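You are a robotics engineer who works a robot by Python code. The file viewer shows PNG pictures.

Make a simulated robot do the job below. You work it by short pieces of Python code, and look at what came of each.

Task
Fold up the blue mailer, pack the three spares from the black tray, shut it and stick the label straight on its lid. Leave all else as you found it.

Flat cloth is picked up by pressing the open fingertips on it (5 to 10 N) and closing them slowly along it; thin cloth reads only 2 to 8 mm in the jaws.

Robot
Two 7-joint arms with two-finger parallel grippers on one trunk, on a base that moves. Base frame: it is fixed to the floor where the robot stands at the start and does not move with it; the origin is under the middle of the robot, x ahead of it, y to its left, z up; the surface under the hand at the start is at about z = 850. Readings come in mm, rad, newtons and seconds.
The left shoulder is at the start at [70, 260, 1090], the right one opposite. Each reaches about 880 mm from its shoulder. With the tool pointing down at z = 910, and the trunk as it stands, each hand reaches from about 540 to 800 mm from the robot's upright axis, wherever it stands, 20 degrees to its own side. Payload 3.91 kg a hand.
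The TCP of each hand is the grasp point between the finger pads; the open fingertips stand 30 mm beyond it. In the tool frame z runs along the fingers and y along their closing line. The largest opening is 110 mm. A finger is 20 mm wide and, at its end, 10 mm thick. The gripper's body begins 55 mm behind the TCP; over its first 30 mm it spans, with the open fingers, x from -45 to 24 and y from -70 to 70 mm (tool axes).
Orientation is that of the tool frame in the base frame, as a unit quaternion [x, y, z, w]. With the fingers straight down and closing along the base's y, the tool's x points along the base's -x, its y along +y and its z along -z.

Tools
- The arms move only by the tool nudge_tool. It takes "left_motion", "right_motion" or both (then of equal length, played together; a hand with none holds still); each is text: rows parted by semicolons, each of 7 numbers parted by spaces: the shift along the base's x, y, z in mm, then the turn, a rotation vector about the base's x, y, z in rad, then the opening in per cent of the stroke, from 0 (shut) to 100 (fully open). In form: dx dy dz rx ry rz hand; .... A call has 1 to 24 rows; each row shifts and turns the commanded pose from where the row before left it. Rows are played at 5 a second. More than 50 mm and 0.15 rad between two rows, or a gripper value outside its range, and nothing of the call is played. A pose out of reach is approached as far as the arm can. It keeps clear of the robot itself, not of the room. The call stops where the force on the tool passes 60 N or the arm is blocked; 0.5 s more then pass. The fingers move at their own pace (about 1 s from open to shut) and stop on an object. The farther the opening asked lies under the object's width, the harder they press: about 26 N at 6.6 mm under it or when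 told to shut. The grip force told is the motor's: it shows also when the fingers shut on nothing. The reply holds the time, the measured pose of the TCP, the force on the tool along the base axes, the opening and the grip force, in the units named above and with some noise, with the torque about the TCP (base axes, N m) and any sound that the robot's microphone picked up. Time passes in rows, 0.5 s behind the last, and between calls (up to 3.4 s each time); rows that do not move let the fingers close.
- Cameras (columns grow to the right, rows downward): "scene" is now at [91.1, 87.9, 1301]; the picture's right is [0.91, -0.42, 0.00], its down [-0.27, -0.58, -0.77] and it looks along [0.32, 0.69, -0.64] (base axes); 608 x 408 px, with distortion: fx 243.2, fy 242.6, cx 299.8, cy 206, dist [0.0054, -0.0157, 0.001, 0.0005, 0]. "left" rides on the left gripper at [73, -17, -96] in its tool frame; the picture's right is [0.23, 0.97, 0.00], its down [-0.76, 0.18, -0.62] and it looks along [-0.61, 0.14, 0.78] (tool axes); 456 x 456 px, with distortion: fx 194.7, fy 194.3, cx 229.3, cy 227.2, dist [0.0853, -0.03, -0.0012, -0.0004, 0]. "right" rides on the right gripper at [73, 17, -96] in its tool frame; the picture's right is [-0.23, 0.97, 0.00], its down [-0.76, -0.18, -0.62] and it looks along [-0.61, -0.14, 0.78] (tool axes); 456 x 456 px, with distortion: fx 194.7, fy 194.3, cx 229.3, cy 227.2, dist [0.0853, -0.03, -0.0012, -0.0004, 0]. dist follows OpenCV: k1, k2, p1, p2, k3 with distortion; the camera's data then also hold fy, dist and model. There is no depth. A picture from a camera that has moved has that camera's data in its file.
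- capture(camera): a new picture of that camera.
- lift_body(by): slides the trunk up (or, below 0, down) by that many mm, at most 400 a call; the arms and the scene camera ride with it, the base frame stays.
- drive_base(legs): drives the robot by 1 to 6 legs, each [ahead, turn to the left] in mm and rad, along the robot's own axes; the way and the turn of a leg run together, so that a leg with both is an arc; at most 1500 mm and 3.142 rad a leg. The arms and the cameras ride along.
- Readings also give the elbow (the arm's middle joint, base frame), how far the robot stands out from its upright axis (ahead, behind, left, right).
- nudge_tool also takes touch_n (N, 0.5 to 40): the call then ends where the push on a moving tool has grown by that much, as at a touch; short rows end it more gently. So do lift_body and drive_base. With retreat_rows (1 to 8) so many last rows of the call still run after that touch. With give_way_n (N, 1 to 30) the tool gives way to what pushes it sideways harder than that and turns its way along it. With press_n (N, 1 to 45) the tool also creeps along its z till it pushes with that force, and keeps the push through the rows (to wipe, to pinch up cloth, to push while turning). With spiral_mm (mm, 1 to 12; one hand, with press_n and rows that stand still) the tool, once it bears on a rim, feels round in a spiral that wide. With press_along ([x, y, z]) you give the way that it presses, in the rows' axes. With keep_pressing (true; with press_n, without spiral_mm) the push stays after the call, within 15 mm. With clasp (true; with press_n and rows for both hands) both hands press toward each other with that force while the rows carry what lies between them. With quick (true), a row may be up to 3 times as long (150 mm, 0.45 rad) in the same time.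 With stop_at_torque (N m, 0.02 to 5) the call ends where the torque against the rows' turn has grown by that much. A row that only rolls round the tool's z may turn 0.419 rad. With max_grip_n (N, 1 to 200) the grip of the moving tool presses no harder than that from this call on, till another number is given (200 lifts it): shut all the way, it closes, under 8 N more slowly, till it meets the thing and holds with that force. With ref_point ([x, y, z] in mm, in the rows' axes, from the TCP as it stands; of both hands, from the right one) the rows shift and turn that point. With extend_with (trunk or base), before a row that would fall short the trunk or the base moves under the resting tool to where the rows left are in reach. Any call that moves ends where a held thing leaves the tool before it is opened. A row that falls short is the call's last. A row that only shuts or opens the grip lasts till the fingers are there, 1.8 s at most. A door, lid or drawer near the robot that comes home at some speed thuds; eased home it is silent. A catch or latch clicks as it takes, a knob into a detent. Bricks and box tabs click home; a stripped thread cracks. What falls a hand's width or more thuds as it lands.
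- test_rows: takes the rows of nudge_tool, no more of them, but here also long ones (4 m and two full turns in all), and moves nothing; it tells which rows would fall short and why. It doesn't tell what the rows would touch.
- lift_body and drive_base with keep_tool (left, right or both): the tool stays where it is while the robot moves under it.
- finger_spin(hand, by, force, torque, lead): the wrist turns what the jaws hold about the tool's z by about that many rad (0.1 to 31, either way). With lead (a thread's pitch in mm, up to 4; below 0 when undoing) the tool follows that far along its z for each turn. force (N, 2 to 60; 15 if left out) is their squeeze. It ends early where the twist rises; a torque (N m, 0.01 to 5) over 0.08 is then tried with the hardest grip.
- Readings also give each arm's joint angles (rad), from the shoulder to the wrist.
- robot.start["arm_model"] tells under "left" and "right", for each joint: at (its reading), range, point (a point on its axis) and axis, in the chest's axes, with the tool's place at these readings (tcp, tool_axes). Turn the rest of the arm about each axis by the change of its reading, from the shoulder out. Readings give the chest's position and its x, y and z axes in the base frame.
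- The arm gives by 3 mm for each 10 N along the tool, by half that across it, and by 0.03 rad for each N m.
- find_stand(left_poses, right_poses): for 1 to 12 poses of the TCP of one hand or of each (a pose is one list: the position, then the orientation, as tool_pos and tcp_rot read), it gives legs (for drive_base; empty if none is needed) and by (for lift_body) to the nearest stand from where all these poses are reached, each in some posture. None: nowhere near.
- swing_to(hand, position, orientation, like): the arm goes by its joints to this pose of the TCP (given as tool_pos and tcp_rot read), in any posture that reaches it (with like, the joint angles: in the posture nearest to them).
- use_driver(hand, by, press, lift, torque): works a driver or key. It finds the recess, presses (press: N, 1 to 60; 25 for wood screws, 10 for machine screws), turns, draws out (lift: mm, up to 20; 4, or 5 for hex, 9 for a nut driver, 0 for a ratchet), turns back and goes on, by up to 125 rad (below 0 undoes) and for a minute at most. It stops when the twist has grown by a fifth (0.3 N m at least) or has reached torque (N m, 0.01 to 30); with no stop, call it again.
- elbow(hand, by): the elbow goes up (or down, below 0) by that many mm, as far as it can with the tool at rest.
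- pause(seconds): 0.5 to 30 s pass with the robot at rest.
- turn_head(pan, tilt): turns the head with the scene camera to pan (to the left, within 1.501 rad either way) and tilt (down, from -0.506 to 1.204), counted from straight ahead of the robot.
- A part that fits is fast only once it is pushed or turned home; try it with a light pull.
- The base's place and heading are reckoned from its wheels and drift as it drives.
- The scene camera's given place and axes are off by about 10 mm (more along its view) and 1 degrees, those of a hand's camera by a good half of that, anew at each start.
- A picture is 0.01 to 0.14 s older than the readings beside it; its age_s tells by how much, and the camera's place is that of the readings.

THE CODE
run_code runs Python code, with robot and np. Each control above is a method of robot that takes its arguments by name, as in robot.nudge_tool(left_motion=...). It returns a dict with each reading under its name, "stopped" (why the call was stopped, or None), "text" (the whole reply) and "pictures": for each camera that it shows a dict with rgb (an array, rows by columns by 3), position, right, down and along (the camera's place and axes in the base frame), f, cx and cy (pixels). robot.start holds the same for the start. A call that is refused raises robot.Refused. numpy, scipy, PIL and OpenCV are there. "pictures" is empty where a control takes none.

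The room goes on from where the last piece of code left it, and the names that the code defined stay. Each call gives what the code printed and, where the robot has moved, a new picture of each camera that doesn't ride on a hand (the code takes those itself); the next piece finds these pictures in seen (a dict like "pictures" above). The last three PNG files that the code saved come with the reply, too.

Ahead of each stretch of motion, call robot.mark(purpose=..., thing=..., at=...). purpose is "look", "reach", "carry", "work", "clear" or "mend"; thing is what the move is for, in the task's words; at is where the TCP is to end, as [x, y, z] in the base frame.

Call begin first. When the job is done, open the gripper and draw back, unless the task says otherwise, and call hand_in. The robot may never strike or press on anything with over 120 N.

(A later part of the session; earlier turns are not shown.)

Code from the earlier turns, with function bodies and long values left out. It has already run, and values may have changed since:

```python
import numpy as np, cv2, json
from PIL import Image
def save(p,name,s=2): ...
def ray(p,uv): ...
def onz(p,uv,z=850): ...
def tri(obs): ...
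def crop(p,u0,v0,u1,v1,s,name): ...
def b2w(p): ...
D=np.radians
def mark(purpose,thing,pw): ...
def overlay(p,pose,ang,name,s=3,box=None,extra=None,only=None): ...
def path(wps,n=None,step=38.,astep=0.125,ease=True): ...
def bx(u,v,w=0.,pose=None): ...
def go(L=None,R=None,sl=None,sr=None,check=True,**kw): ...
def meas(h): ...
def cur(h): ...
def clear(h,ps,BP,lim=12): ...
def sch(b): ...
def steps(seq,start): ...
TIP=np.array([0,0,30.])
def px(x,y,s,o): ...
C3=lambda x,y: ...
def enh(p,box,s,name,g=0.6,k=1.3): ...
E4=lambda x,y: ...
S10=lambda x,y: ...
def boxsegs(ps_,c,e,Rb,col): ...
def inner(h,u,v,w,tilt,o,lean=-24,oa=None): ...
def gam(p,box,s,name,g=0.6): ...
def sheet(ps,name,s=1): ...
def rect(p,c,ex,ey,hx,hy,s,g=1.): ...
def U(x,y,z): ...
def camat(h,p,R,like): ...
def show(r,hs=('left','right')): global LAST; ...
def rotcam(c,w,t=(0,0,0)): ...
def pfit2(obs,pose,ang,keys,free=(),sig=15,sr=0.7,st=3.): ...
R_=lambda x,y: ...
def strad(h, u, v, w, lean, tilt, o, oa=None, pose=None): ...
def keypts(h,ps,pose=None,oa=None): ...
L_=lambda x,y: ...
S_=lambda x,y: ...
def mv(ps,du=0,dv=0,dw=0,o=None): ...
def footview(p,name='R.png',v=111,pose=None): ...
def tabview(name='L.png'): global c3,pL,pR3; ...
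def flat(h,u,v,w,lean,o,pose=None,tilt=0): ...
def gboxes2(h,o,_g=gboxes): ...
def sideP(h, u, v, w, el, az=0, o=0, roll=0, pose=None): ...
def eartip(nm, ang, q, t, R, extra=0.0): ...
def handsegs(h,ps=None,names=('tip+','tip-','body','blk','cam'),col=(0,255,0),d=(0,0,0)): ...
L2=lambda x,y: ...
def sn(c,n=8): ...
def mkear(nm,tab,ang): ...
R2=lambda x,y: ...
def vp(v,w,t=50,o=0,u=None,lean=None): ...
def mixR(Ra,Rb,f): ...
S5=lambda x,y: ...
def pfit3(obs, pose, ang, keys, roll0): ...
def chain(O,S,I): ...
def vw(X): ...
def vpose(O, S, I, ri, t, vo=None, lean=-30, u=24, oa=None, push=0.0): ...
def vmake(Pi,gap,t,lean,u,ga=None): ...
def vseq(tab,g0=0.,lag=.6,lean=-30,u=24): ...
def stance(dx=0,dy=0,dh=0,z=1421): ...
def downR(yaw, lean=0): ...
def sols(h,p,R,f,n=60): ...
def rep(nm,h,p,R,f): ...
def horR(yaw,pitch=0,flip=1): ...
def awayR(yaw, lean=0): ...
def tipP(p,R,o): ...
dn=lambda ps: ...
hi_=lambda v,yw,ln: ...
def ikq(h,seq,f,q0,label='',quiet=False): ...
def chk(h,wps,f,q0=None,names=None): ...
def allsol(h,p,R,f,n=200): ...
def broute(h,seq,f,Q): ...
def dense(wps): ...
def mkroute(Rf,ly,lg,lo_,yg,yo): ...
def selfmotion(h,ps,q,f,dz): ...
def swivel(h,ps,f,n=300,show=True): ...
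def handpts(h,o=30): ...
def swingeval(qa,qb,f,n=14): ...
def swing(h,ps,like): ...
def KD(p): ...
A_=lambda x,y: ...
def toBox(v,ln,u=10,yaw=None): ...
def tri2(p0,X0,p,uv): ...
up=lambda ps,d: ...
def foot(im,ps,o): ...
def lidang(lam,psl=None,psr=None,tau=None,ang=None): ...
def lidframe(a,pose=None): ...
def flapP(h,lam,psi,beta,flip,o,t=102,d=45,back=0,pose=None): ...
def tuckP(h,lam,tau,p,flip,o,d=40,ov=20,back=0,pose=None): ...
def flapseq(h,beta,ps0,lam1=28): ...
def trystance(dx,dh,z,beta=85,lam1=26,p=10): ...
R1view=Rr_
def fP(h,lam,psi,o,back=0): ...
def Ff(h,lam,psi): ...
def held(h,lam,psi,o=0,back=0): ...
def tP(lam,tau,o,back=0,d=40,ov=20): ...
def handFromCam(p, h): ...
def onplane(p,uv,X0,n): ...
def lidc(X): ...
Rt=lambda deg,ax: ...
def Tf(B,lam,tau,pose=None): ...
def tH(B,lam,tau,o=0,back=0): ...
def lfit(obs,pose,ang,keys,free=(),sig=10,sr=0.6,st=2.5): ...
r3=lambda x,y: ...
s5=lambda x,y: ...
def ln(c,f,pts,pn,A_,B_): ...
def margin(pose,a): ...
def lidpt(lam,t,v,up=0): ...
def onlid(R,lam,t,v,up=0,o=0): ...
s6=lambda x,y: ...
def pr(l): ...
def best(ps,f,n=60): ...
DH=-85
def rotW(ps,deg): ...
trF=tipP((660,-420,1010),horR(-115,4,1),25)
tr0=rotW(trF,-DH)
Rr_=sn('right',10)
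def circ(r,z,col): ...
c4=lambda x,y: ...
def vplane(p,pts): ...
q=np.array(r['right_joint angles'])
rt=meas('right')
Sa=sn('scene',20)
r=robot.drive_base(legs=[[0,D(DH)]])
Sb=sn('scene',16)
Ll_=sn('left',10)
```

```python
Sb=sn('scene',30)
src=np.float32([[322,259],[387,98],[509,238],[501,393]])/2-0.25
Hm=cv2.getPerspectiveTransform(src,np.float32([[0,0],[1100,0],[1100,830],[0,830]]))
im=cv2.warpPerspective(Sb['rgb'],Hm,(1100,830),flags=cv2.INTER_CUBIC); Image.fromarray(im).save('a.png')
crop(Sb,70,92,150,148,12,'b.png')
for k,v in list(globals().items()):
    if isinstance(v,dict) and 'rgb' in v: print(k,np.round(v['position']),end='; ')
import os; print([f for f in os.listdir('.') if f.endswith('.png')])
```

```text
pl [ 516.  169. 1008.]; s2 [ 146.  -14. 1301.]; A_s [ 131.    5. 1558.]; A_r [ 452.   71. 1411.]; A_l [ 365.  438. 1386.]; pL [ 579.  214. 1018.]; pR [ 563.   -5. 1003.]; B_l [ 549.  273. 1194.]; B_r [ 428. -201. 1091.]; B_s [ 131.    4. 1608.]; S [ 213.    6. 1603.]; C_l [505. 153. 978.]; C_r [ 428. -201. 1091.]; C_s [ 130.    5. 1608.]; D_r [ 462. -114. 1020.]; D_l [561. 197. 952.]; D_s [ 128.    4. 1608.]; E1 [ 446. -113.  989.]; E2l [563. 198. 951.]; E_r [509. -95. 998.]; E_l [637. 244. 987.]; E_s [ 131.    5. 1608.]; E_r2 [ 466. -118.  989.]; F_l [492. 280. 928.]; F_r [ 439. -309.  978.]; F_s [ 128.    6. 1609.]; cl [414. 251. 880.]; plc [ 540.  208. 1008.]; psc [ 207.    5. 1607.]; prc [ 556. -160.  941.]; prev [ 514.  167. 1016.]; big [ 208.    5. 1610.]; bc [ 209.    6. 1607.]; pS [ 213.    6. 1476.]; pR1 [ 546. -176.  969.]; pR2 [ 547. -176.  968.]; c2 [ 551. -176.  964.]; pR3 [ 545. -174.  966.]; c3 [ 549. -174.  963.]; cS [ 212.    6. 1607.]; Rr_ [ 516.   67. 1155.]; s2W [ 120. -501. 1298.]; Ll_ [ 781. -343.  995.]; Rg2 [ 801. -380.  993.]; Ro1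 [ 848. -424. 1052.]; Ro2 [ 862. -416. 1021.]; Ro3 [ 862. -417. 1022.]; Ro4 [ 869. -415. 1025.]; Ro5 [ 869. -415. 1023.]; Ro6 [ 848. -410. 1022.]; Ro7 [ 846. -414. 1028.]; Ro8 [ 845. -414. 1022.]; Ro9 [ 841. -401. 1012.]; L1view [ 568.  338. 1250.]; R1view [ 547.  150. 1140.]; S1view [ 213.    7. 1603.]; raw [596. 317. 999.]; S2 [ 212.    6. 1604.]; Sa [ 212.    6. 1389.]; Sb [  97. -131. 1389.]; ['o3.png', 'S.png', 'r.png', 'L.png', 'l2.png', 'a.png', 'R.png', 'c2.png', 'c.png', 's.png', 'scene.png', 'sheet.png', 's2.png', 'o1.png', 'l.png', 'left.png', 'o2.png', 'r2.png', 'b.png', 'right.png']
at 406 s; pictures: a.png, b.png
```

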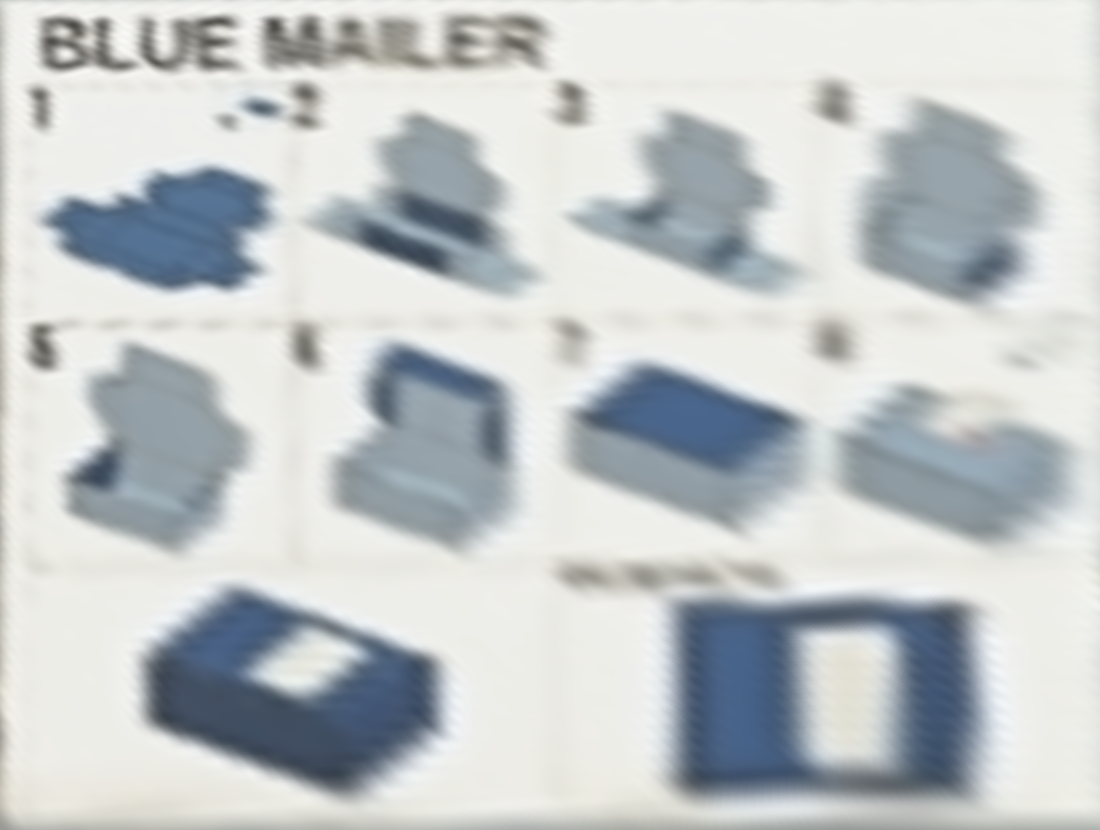

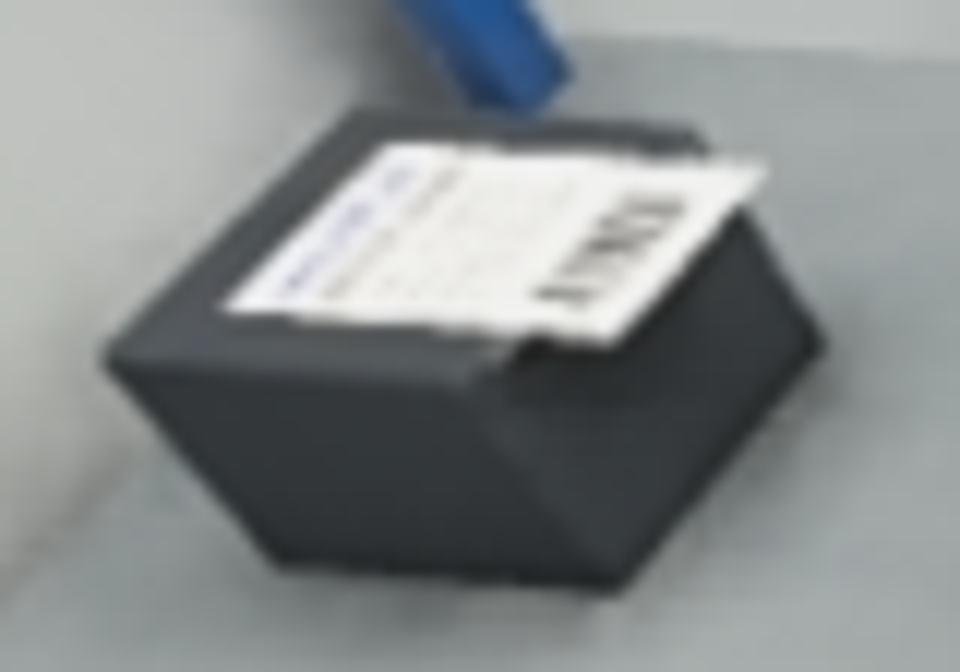

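```python
a11=lambda x,y:px(x,y,11,(510,110)); b12=lambda x,y:px(x,y,12,(70,92))
for nm,a,b in (('FL',(362,186),(220,307)),('FR',(622,189),(388,142)),('NR',(868,490),(772,160)),('NL',(595,480),(612,343)),('disp top NL',(440,378),(470,385)),('disp top FL',(243,132),(103,355)),('disp bot NL',(240,578),(622,595)),('disp bot FL',(75,328),(280,570)),('disp bot NR',(650,590),(828,345))):
    X,e=tri([(Sa,a11(*a)),(Sb,b12(*b))]); z=850 if 'bot' in nm else 930
    print(nm,X.round(0),np.round(e,1),onz(Sa,a11(*a),z)[0].round(0),onz(Sb,b12(*b),z)[0].round(0))
# height from vertical edges
for p,f,bt,tp_ in ((Sb,b12,(622,595),(470,385)),(Sb,b12,(280,570),(103,355)),(Sa,a11,(240,578),(440,378)),(Sa,a11,(75,328),(243,132))):
    B_=onz(p,f(*bt),850)[0]; d=ray(p,f(*tp_))[0]; t=np.linalg.norm(B_[:2]-p['position'][:2])/np.linalg.norm(d[:2]); print((p['position']+t*d).round(1),B_.round(1))
```

```text
FL [ 883. -749.  903.] [0. 0.] [ 846. -707.  930.] [ 839. -715.  930.]
FR [ 891. -837.  899.] [1.2 1.2] [ 849. -785.  930.] [ 838. -790.  930.]
NR [ 770. -840.  896.] [0.6 0.6] [ 730. -780.  930.] [ 724. -791.  930.]
NL [ 753. -736.  909.] [0.2 0.2] [ 730. -704.  930.] [ 724. -710.  930.]
disp top NL [ 811. -740.  891.] [2. 2.] [ 766. -684.  930.] [ 752. -690.  930.]
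disp top FL [ 916. -735.  896.] [0.6 0.6] [ 868. -685.  930.] [ 859. -693.  930.]
disp bot NL [ 803. -732.  822.] [0.2 0.2] [ 774. -696.  850.] [ 768. -702.  850.]
disp bot FL [ 906. -727.  828.] [1. 1.] [ 881. -700.  850.] [ 873. -702.  850.]
disp bot NR [ 788. -838.  835.] [1.9 1.9] [ 775. -818.  850.] [ 766. -816.  850.]
[ 767.3 -702.8  919.2] [ 768. -702.  850.]
[ 872.6 -703.3  921.5] [ 873.2 -702.3  850. ]
[ 775.  -694.9  922.9] [ 774.2 -695.6  850. ]
[ 881.5 -699.   920.7] [ 880.8 -699.6  850. ]
at 406 s; pictures: none, as the robot has not moved
```

```python
cL=cur('left'); Rl=horR(-89,3,1)
pre=tipP([745,-665,927],Rl,25)
wp=[cL,tipP([715,-545,975],mixR(cL[1],Rl,.65),25),tipP([740,-625,938],mixR(cL[1],Rl,.95),25),pre]
sL=path(wp,n=10)
q=chk('left',wp+[tipP([749,-739,921],Rl,25)],LAST)
for b in sL: print((b[0]+b[1]@TIP).round(0),clear('left',b,{},lim=1))
mark('reach','label',pre[0])
r=go(L=sL)
La=sn('left',12); Sc=sn('scene',16); save(La,'c.png',2); crop(Sc,40,85,160,175,8,'b.png')
```

```text
0        q [-0.12  1.17 -0.04  1.56  0.01  0.25 -0.43] err 0.0 margin 0.44(j1) dq 0.21  elbow [ 692.  -28. 1051.]
  1        q [ 0.29  0.97 -0.27  1.27 -0.07  0.19 -0.59] err 0.0 margin 1.04(j4) dq 0.16  elbow [ 660. -110. 1001.]
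  2        q [ 0.46  0.89 -0.35  1.09 -0.11  0.23 -0.66] err 0.0 margin 1.05(j4) dq 0.10  elbow [ 642. -156.  995.]
  3        q [ 0.83  0.72 -0.52  0.57 -0.19  0.42 -0.79] err 0.0 margin 0.54(j4) dq 0.31  elbow [ 602. -260. 1024.]
[ 667. -439. 1007.] table 103(body) 
[ 681. -467. 1000.] table 96(body) 
[ 694. -495.  992.] table 88(body) 
[ 706. -522.  983.] table 78(body) 
[ 717. -549.  973.] table 68(body) 
[ 726. -576.  961.] table 56(body) 
[ 735. -603.  947.] table 42(body) 
[ 741. -630.  936.] table 31(body) 
[ 744. -653.  930.] table 24(body) 
[ 745. -665.  927.] table 22(body) 
t 408.6 stopped: None chest z 1203.2
  L [ 744.4 -637.5  927.6] z [ 0.015 -0.999 -0.049] y [ 0.001 -0.049  0.999] F [ 0.2  0.9 -0.3] M [ 0.03 -0.02  0.04] op 27.1 0.1 q [ 0.46  0.87 -0.32  1.08 -0.13  0.23 -0.68]
  R [ 159.5 -409.6 1037.3] z [ 0.423 -0.128 -0.897] y [-0.291 -0.957 -0.001] F [ 0.  -0.2  0.3] M [ 0.01  0.01 -0.04] op 0.0 0.0 q [ 1.83  0.16 -1.6   2.13 -1.13 -0.1  -0.76]
at 409 s; pictures: scene, c.png, b.png
```

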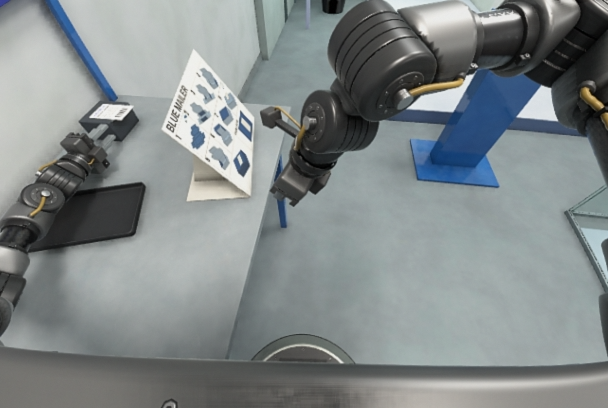

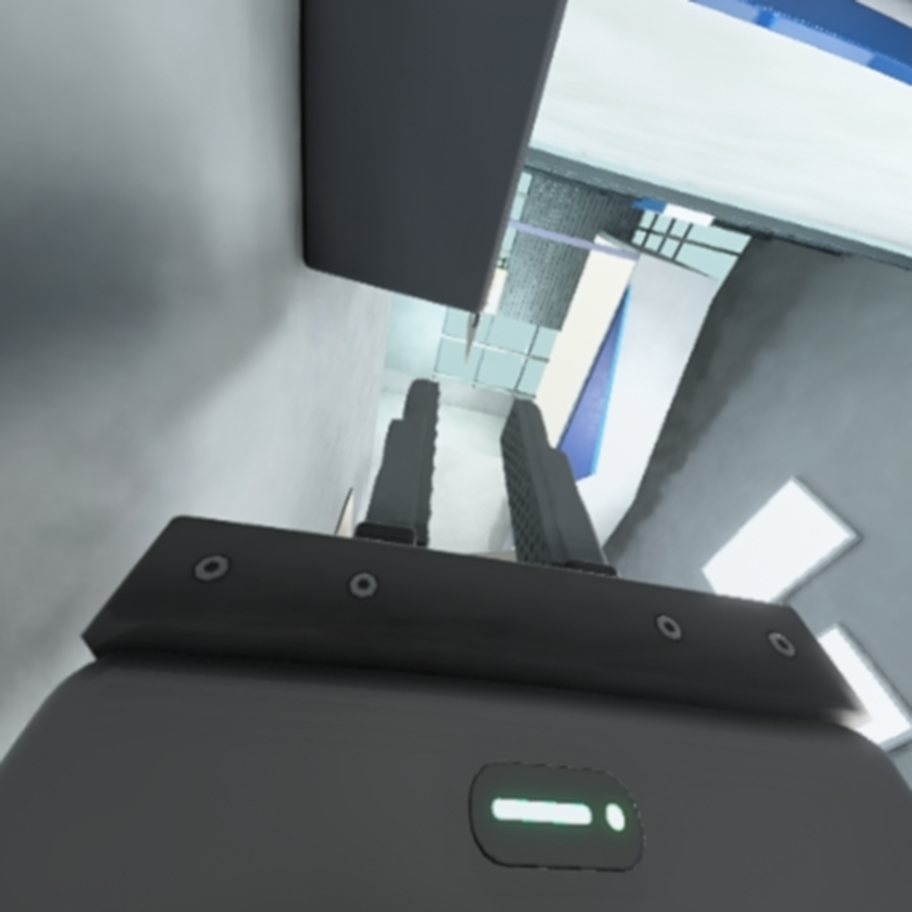

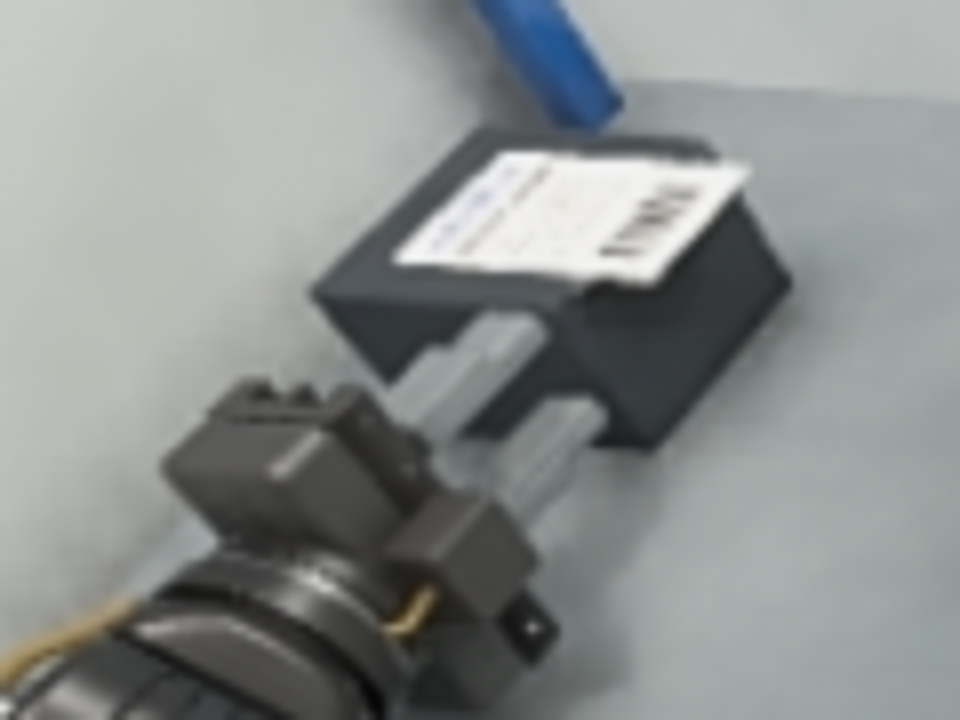

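```python
gam(La,(140,110,280,230),8,'c.png',0.8)
overlay(La,None,None,'a.png',s=8,box=(140,110,280,230),extra=handsegs('left',names=('tip+','tip-')))
overlay(Sc,None,None,'b.png',s=12,box=(70,92,150,158),extra=handsegs('left',names=('tip+','tip-')))
Bc=onz(La,R2(306,265),850)[0]; print('bottom corner',Bc.round(1), 'bottom edge',onz(La,R2(302,10),850)[0].round(1))
d=ray(La,R2(479,312))[0]; t=np.linalg.norm(Bc[:2]-La['position'][:2])/np.linalg.norm(d[:2]); print('top',(La['position']+t*d).round(1))
c8=lambda x,y:px(x,y,8,(40,85))
print('NL',tri([(La,R2(466,362)),(Sc,c8(650,287))]))
print('disp top',tri([(La,R2(479,312)),(Sc,c8(553,313))]),'\nbot',tri([(La,R2(306,265)),(Sc,c8(655,452))]))
print(La['position'],(meas('left')[0]+meas('left')[1]@TIP))
```

```text
bottom corner [ 769.3 -707.8  850. ] bottom edge [ 836.7 -706.8  850. ]
top [ 769.6 -707.8  920.8]
NL (array([ 739.54 , -722.409,  920.331]), [1.9989494863187092, 1.9989494863188404])
disp top (array([ 770.086, -703.546,  919.246]), [1.3960690862608789, 1.3960690862609202]) 
bot (array([ 770.041, -703.171,  850.27 ]), [1.3210868212618705, 1.3210868212616476])
[ 818.792 -538.973  907.798] [ 744.803 -667.419  926.136]
at 409 s; pictures: c.png, a.png, b.png
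```

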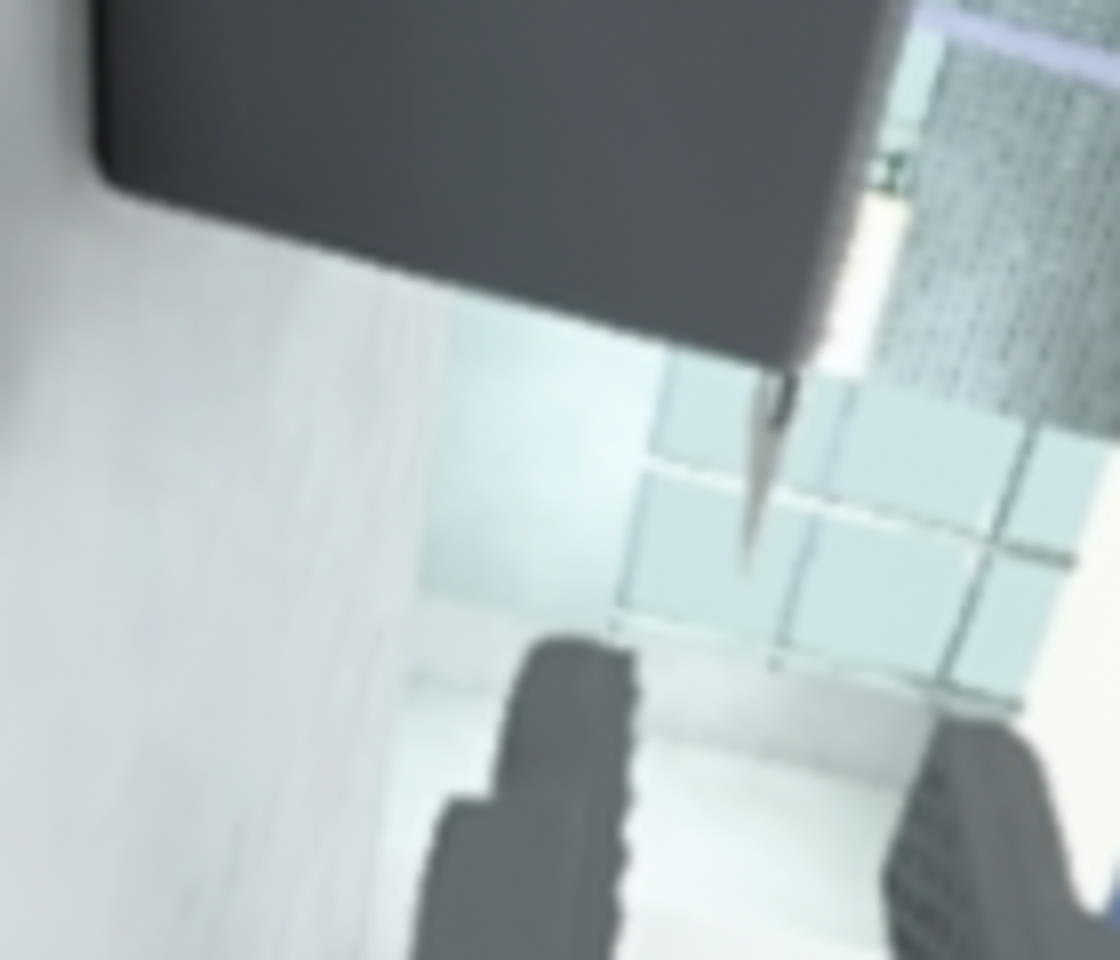

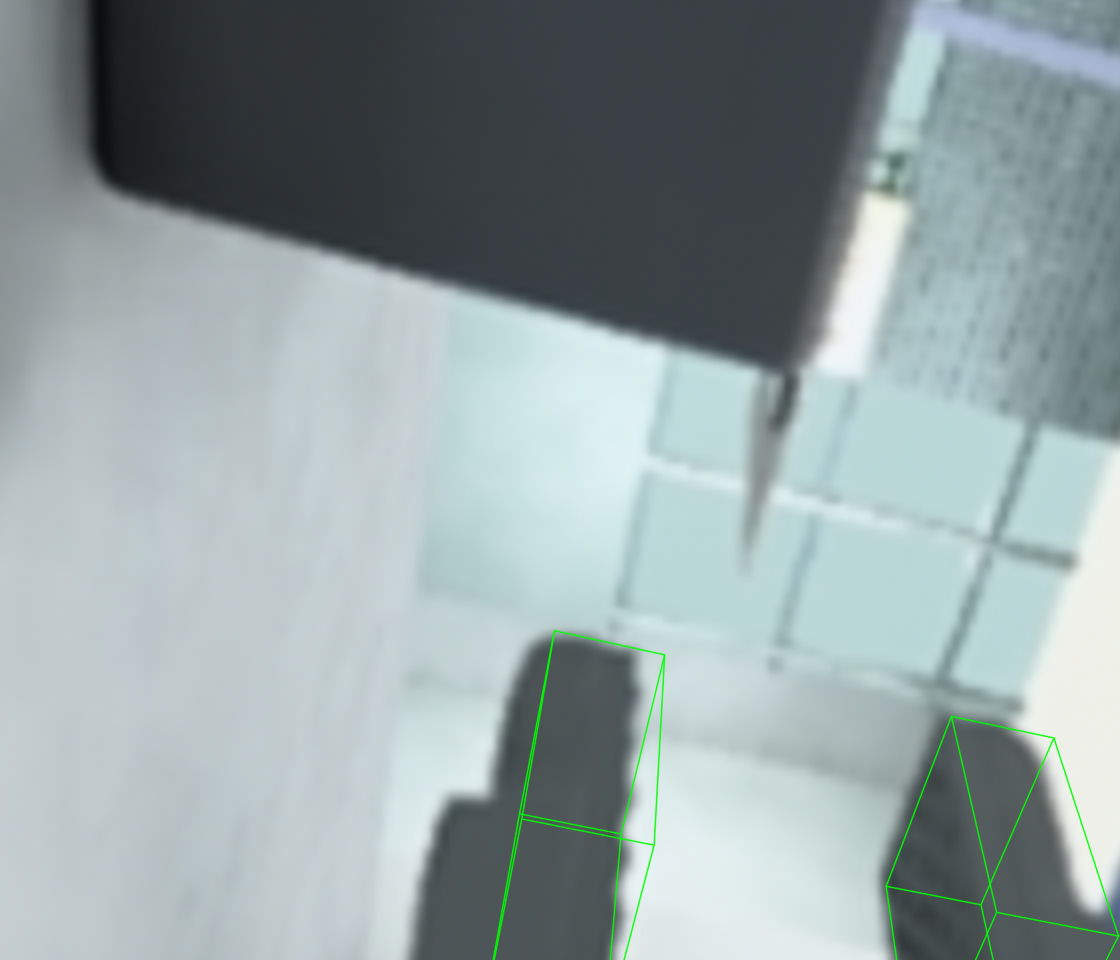

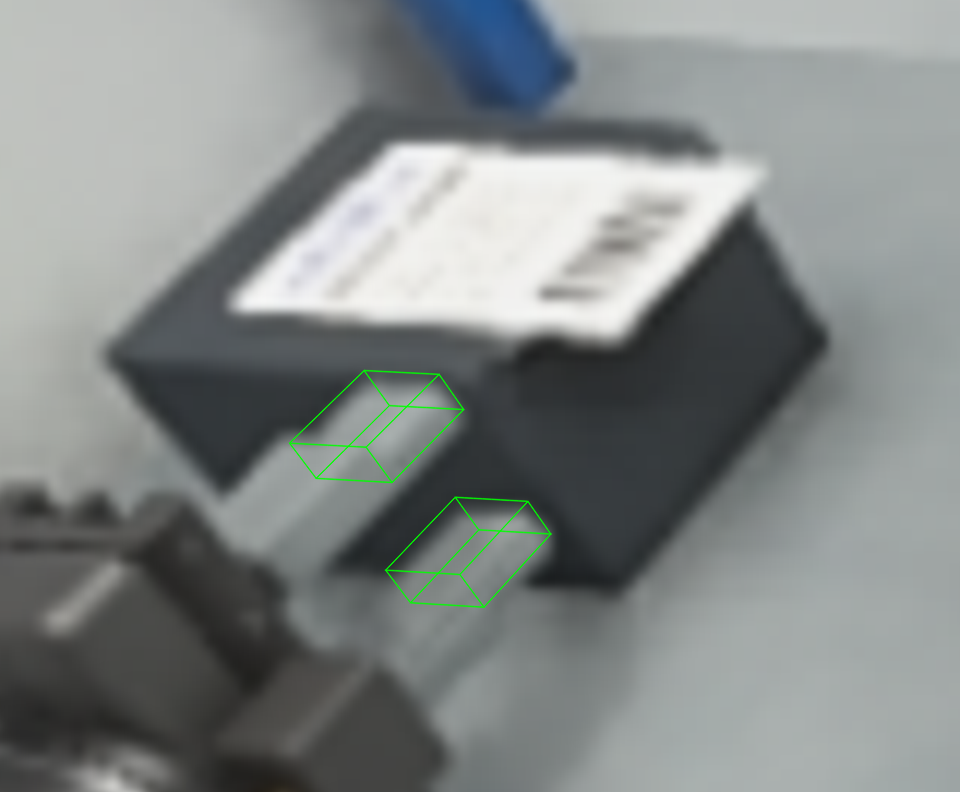

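```python
k8=lambda x,y:px(x,y,8,(140,110))
for nm,uv,y in (('lip',k8(776,432),-716),('lip',k8(776,432),-723),('corner',k8(743,582),-723),('corner',k8(743,582),-726)): print(nm,onplane(La,uv,np.array([0,y,0.]),np.array([0,1.,0])).round(1))
Rl=horR(-89.5,1,1); g=tipP([747,-743,922.3],Rl,20)
cL=cur('left')
sL=path([cL,tipP([746.5,-705,922.6],Rl,22),g],n=6)
mark('reach','label',g[0])
r=go(L=sL)
Lb=sn('left',12); Sc=sn('scene',16)
overlay(Lb,None,None,'a.png',s=8,box=(160,110,300,250),extra=handsegs('left',names=('tip+','tip-'))); crop(Sc,70,92,150,158,12,'b.png')
```

```text
lip [ 760.1 -716.   920.8]
lip [ 757.7 -723.   921.4]
corner [ 738.7 -723.   922.2]
corner [ 737.4 -726.   922.4]
t 410.3 stopped: None chest z 1203.1
  L [ 745.9 -711.8  924.3] z [ 0.015 -1.    -0.017] y [-0.003 -0.017  1.   ] F [ 0.6  0.8 -0.2] M [-0.03  0.02 -0.01] op 23.2 0.1 q [ 0.83  0.7  -0.5   0.55 -0.18  0.46 -0.82]
  R [ 159.8 -409.8 1037.1] z [ 0.423 -0.128 -0.897] y [-0.291 -0.957 -0.001] F [-0.8 -0.2 -0.5] M [ 0.04 -0.01  0.  ] op 0.0 0.1 q [ 1.83  0.16 -1.6   2.13 -1.13 -0.1  -0.76]
at 410 s; pictures: scene, a.png, b.png
```

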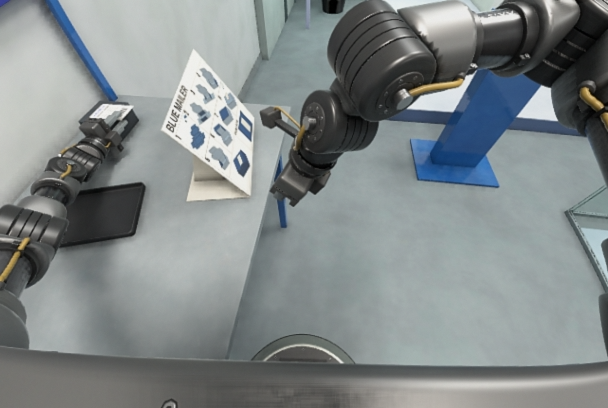

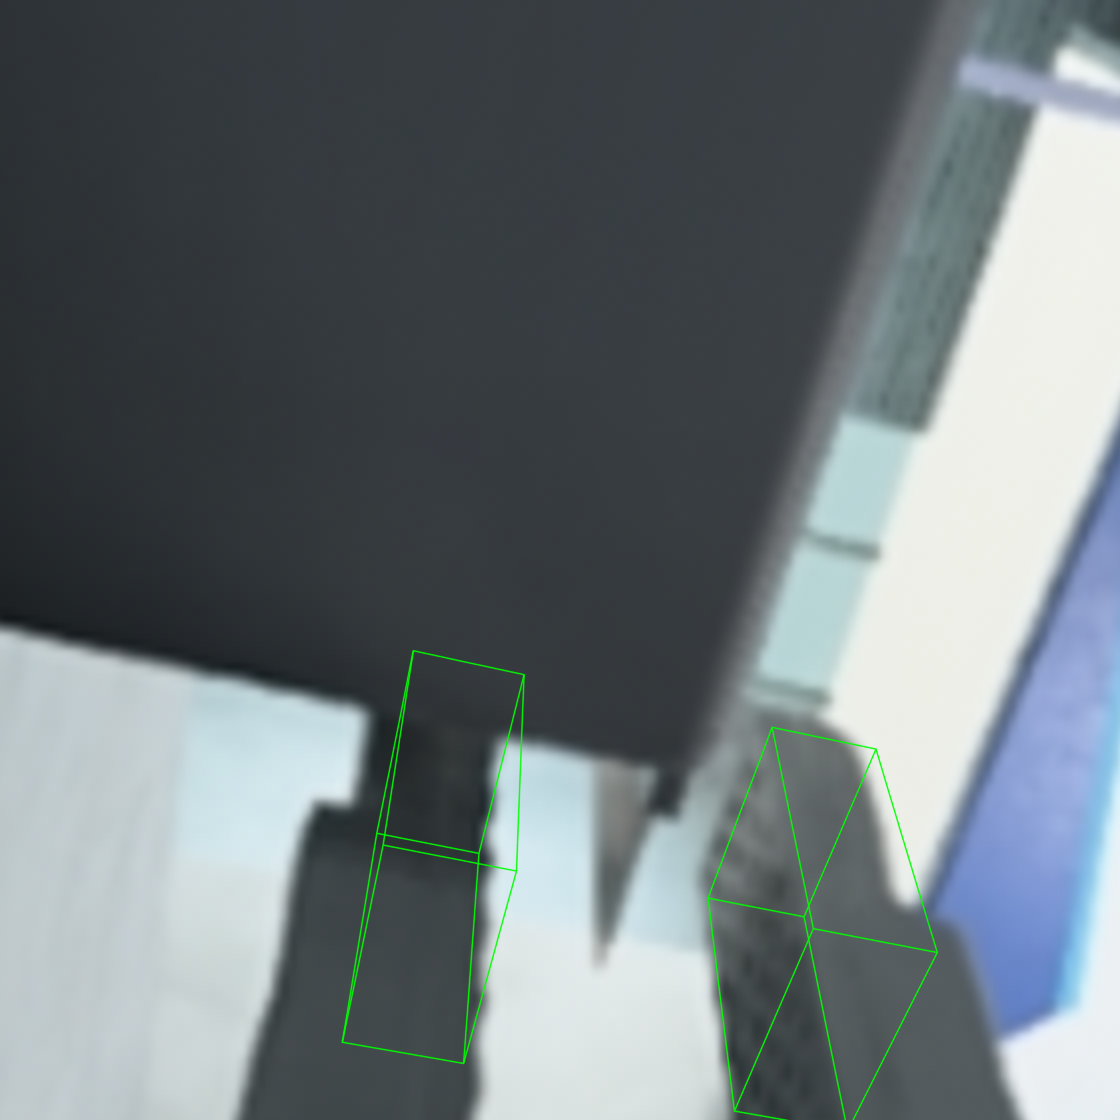

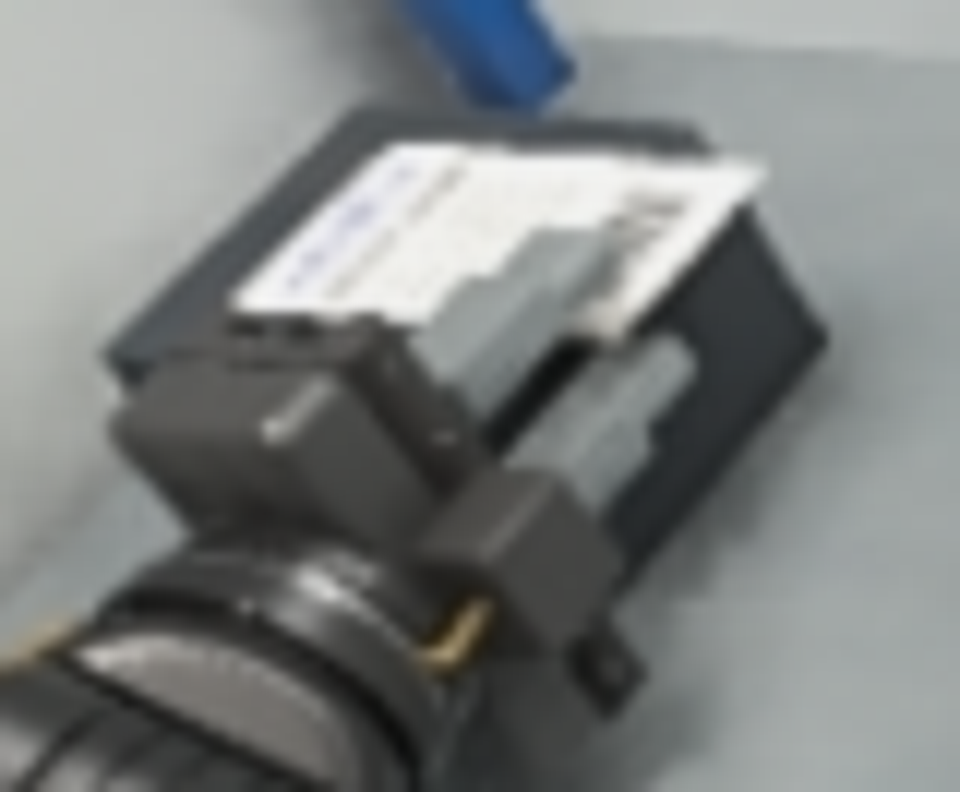

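```python
m8=lambda x,y:px(x,y,8,(160,110)); T,R,o=meas('left')
for nm,a,b in (('corner',(743,582),(598,970)),('lip',(778,432),(668,820))):
    X,e=tri([(La,k8(*a)),(Lb,m8(*b))]); print(nm,X.round(1),np.round(e,2),'tool',((X-T)@R).round(1))
print((T+R@TIP).round(1))
```

```text
corner [ 738.7 -723.7  922.8] [0.64 0.64] tool [-7.5 -1.3 11.8]
lip [ 761.8 -712.4  921.7] [1.07 1.07] tool [15.9 -2.6  0.9]
[ 746.4 -741.8  923.8]
at 410 s; pictures: none, as the robot has not moved
```

```python
cL=cur('left'); g=(cL[0]+[2,-1,-0.3],cL[1],0)
mark('reach','label',g[0])
r=go(L=[(g[0],g[1],12),g,g,g],max_grip_n=200)
Lc=sn('left',10); crop(Lc,160,110,300,250,7,'a.png')
c1=cur('left')
mark('carry','label',c1[0]+[-4,0,14])
r=go(L=[(c1[0]+[-d*.25,0,d],c1[1],0) for d in (2,5,8,11,14)],touch_n=5)
Ld=sn('left',10); Sc=sn('scene',16); crop(Ld,160,0,340,250,4,'c.png'); crop(Sc,70,92,150,158,12,'b.png')
```

```text
t 411.3 stopped: None chest z 1202.3
  L [ 748.1 -713.4  925.8] z [ 0.016 -1.    -0.01 ] y [-0.006 -0.011  1.   ] F [-1.3 -0.7  4. ] M [-0.1  -0.07  0.04] op 0.0 25.0 q [ 0.85  0.69 -0.51  0.51 -0.18  0.48 -0.82]
  R [ 159.3 -409.4 1037.2] z [ 0.423 -0.128 -0.897] y [-0.293 -0.956 -0.001] F [-0.5  0.5  0.1] M [ 0.01 -0.    0.01] op 0.0 0.1 q [ 1.83  0.16 -1.6   2.12 -1.13 -0.1  -0.76]
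t 412.8 stopped: stopped in row 5 (left hand): the force on the tool changed by as much as was asked; the commanded pose now lies on the row's line, as far along as the tool got chest z 1204.6
  L [ 746.8 -713.2  929.1] z [ 0.015 -1.    -0.021] y [-0.    -0.021  1.   ] F [ 0.3 -0.2  0.6] M [-0.02 -0.   -0.04] op 0.0 25.5 q [ 0.84  0.7  -0.5   0.56 -0.18  0.44 -0.81]
  R [ 160.1 -409.9 1037.1] z [ 0.422 -0.127 -0.898] y [-0.291 -0.957 -0.001] F [0.4 0.4 0.1] M [ 0.02 -0.02 -0.02] op 0.0 0.0 q [ 1.83  0.16 -1.6   2.12 -1.13 -0.1  -0.76]
  >> stopped in row 5 (left hand): the force on the tool changed by as much as was asked; the commanded pose now lies on the row's line, as far along as the tool got
at 413 s; pictures: scene, a.png, c.png, b.png
```

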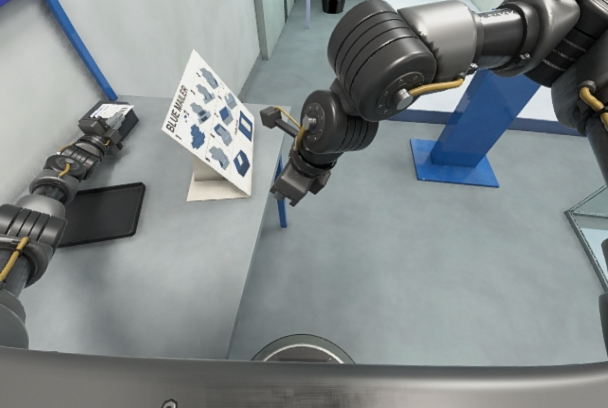

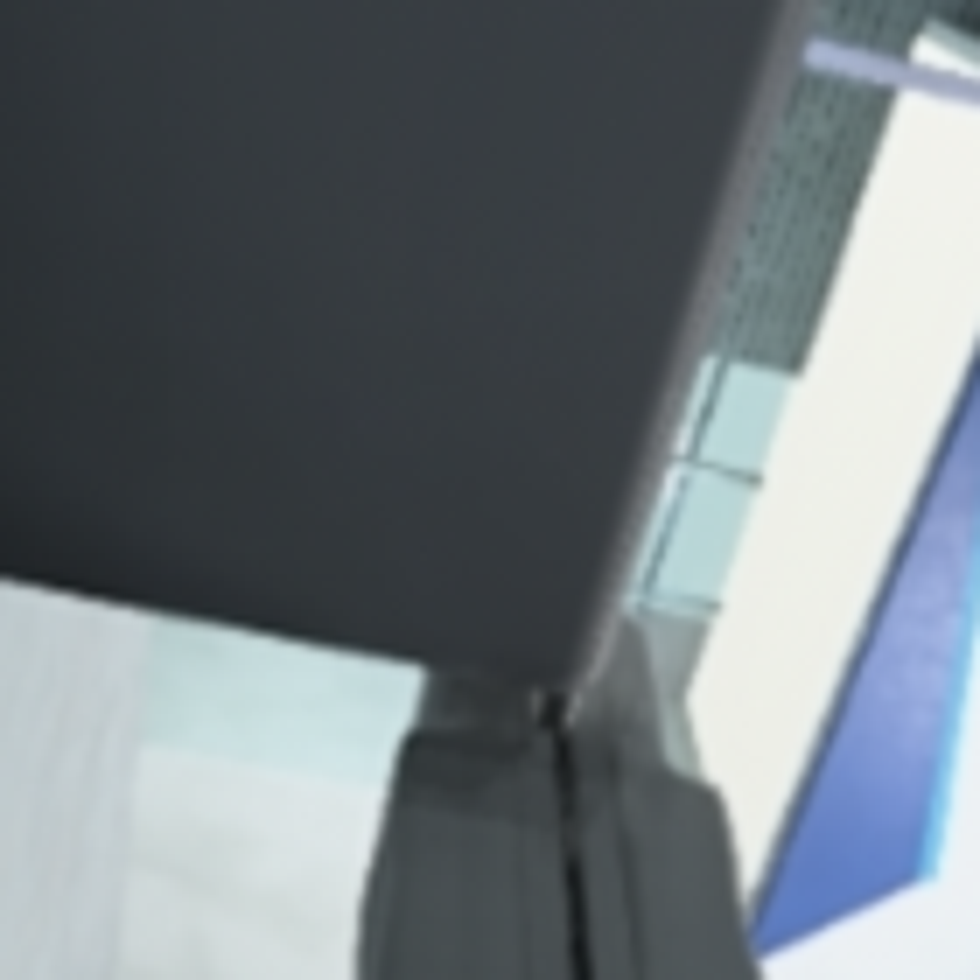

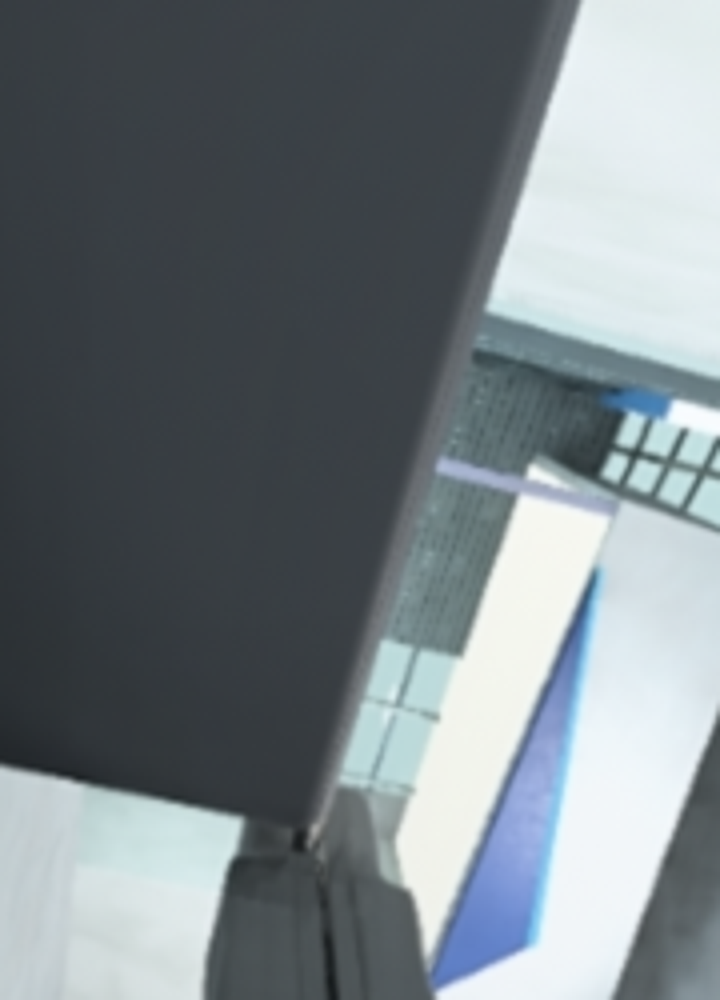

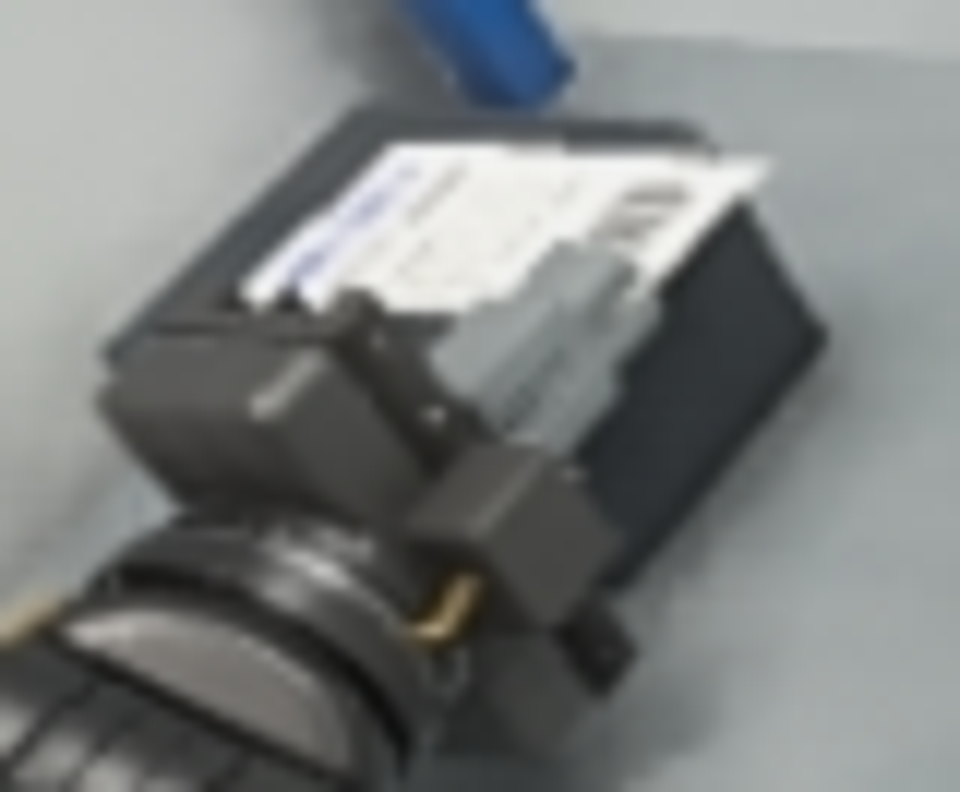

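```python
c1=cur('left')
mark('carry','label',c1[0]+[-10,0,28])
r=go(L=[(c1[0]+[-d*.35,0,d],c1[1],0) for d in (4,9,14,19,24,28)],touch_n=6)
Ld=sn('left',10); Sc=sn('scene',16); gam(Ld,(160,0,340,250),4,'c.png',0.8); crop(Sc,70,86,150,152,12,'b.png')
```

```text
t 414.4 stopped: None chest z 1202.2
  L [ 736.4 -713.   956.5] z [ 0.018 -1.    -0.021] y [-0.    -0.021  1.   ] F [-1.1  0.4 -0.4] M [ 0.01  0.01 -0.04] op 0.0 25.6 q [ 0.78  0.75 -0.46  0.76 -0.19  0.3  -0.78]
  R [ 159.7 -409.6 1037.2] z [ 0.423 -0.128 -0.897] y [-0.291 -0.957 -0.001] F [ 0.4 -0.3  0.4] M [-0.03 -0.04  0.01] op 0.0 0.0 q [ 1.83  0.16 -1.6   2.12 -1.13 -0.1  -0.76]
at 414 s; pictures: scene, c.png, b.png
```

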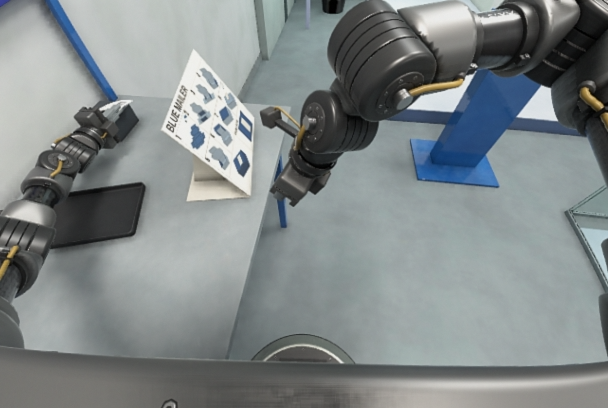

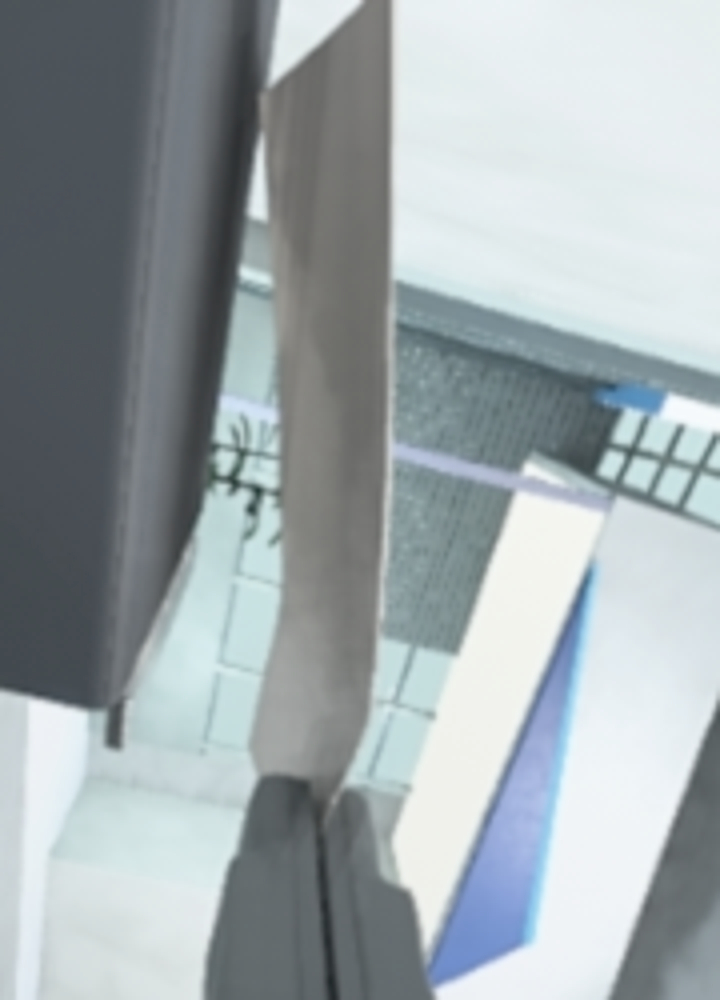

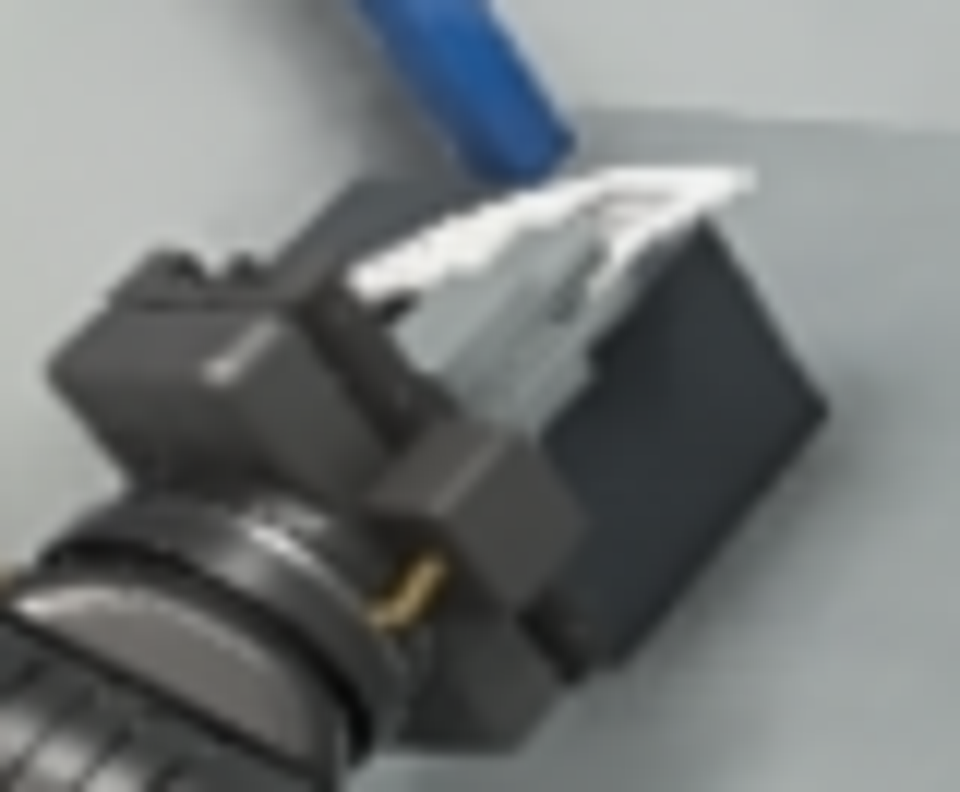

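```python
cL=cur('left')
tr2=tipP([590,-375,1035],horR(-140,2,1),0)
wp=[cL,tipP([728,-728,1000],cL[1],0),tipP([700,-600,1030],horR(-97,2,1),0),tipP([650,-470,1035],horR(-118,2,1),0),tr2]
sL=path(wp,step=32,astep=0.11); print(len(sL),steps(sL,cL))
q=chk('left',wp,LAST)
fb=stance(dh=85,z=1202); t_=rotW(tr2,85); print((t_[0]+t_[1]@TIP).round(0))
pl_=tipP(bx(-50,10,125),horR(-102.7,10,1),0)
chk('left',[t_,tipP(bx(-55,190,170),horR(-90,5,1),0),pl_],fb,q)
mark('carry','label',tr2[0])
r=go(L=sL)
Le=sn('left',12); Sc=sn('scene',16); save(Le,'c.png',2); crop(Sc,30,110,200,260,6,'b.png')
```

```text
17 (np.float64(31.087016008206795), 0.09286714074041058)
  0        q [ 0.7   0.84 -0.39  1.03 -0.21  0.13 -0.7 ] err 0.0 margin 0.88(j4) dq 0.15  elbow [ 634. -212. 1019.]
  1        q [ 0.17  1.14 -0.13  1.56 -0.14  0.12 -0.44] err 0.0 margin 0.95(j4) dq 0.16  elbow [ 690.  -74. 1047.]
  2        q [-0.68  1.28  0.46  1.74 -0.02  0.56 -0.34] err 0.0 margin 0.47(j1) dq 0.25  elbow [ 706.   24. 1110.]
  3        q [-0.98  1.24  0.76  1.79 -0.21  0.97 -0.47] err 0.0 margin 0.17(j1) dq 0.11  elbow [ 701.   59. 1126.]
[ 502.  473. 1035.]
  0        q [-1.12  2.1   0.15  1.8   0.9   0.96 -0.1 ] err 8.3 margin 0.03(j1) dq 0.42  elbow [ 343.  581. 1260.]
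t 418.1 stopped: None chest z 1202.3
  L [ 613.1 -355.5 1039. ] z [-0.77  -0.637 -0.036] y [-0.029 -0.022  0.999] F [ 1.2  0.  -0.3] M [0. 0. 0.] op 0.0 25.7 q [-0.88  1.21  0.75  1.79 -0.35  0.96 -0.52]
  R [ 159.8 -409.8 1037.1] z [ 0.423 -0.128 -0.897] y [-0.291 -0.957 -0.001] F [ 0.4 -0.   0.2] M [-0.04 -0.01  0.01] op 0.0 0.1 q [ 1.83  0.16 -1.6   2.12 -1.13 -0.1  -0.76]
at 418 s; pictures: scene, c.png, b.png
```

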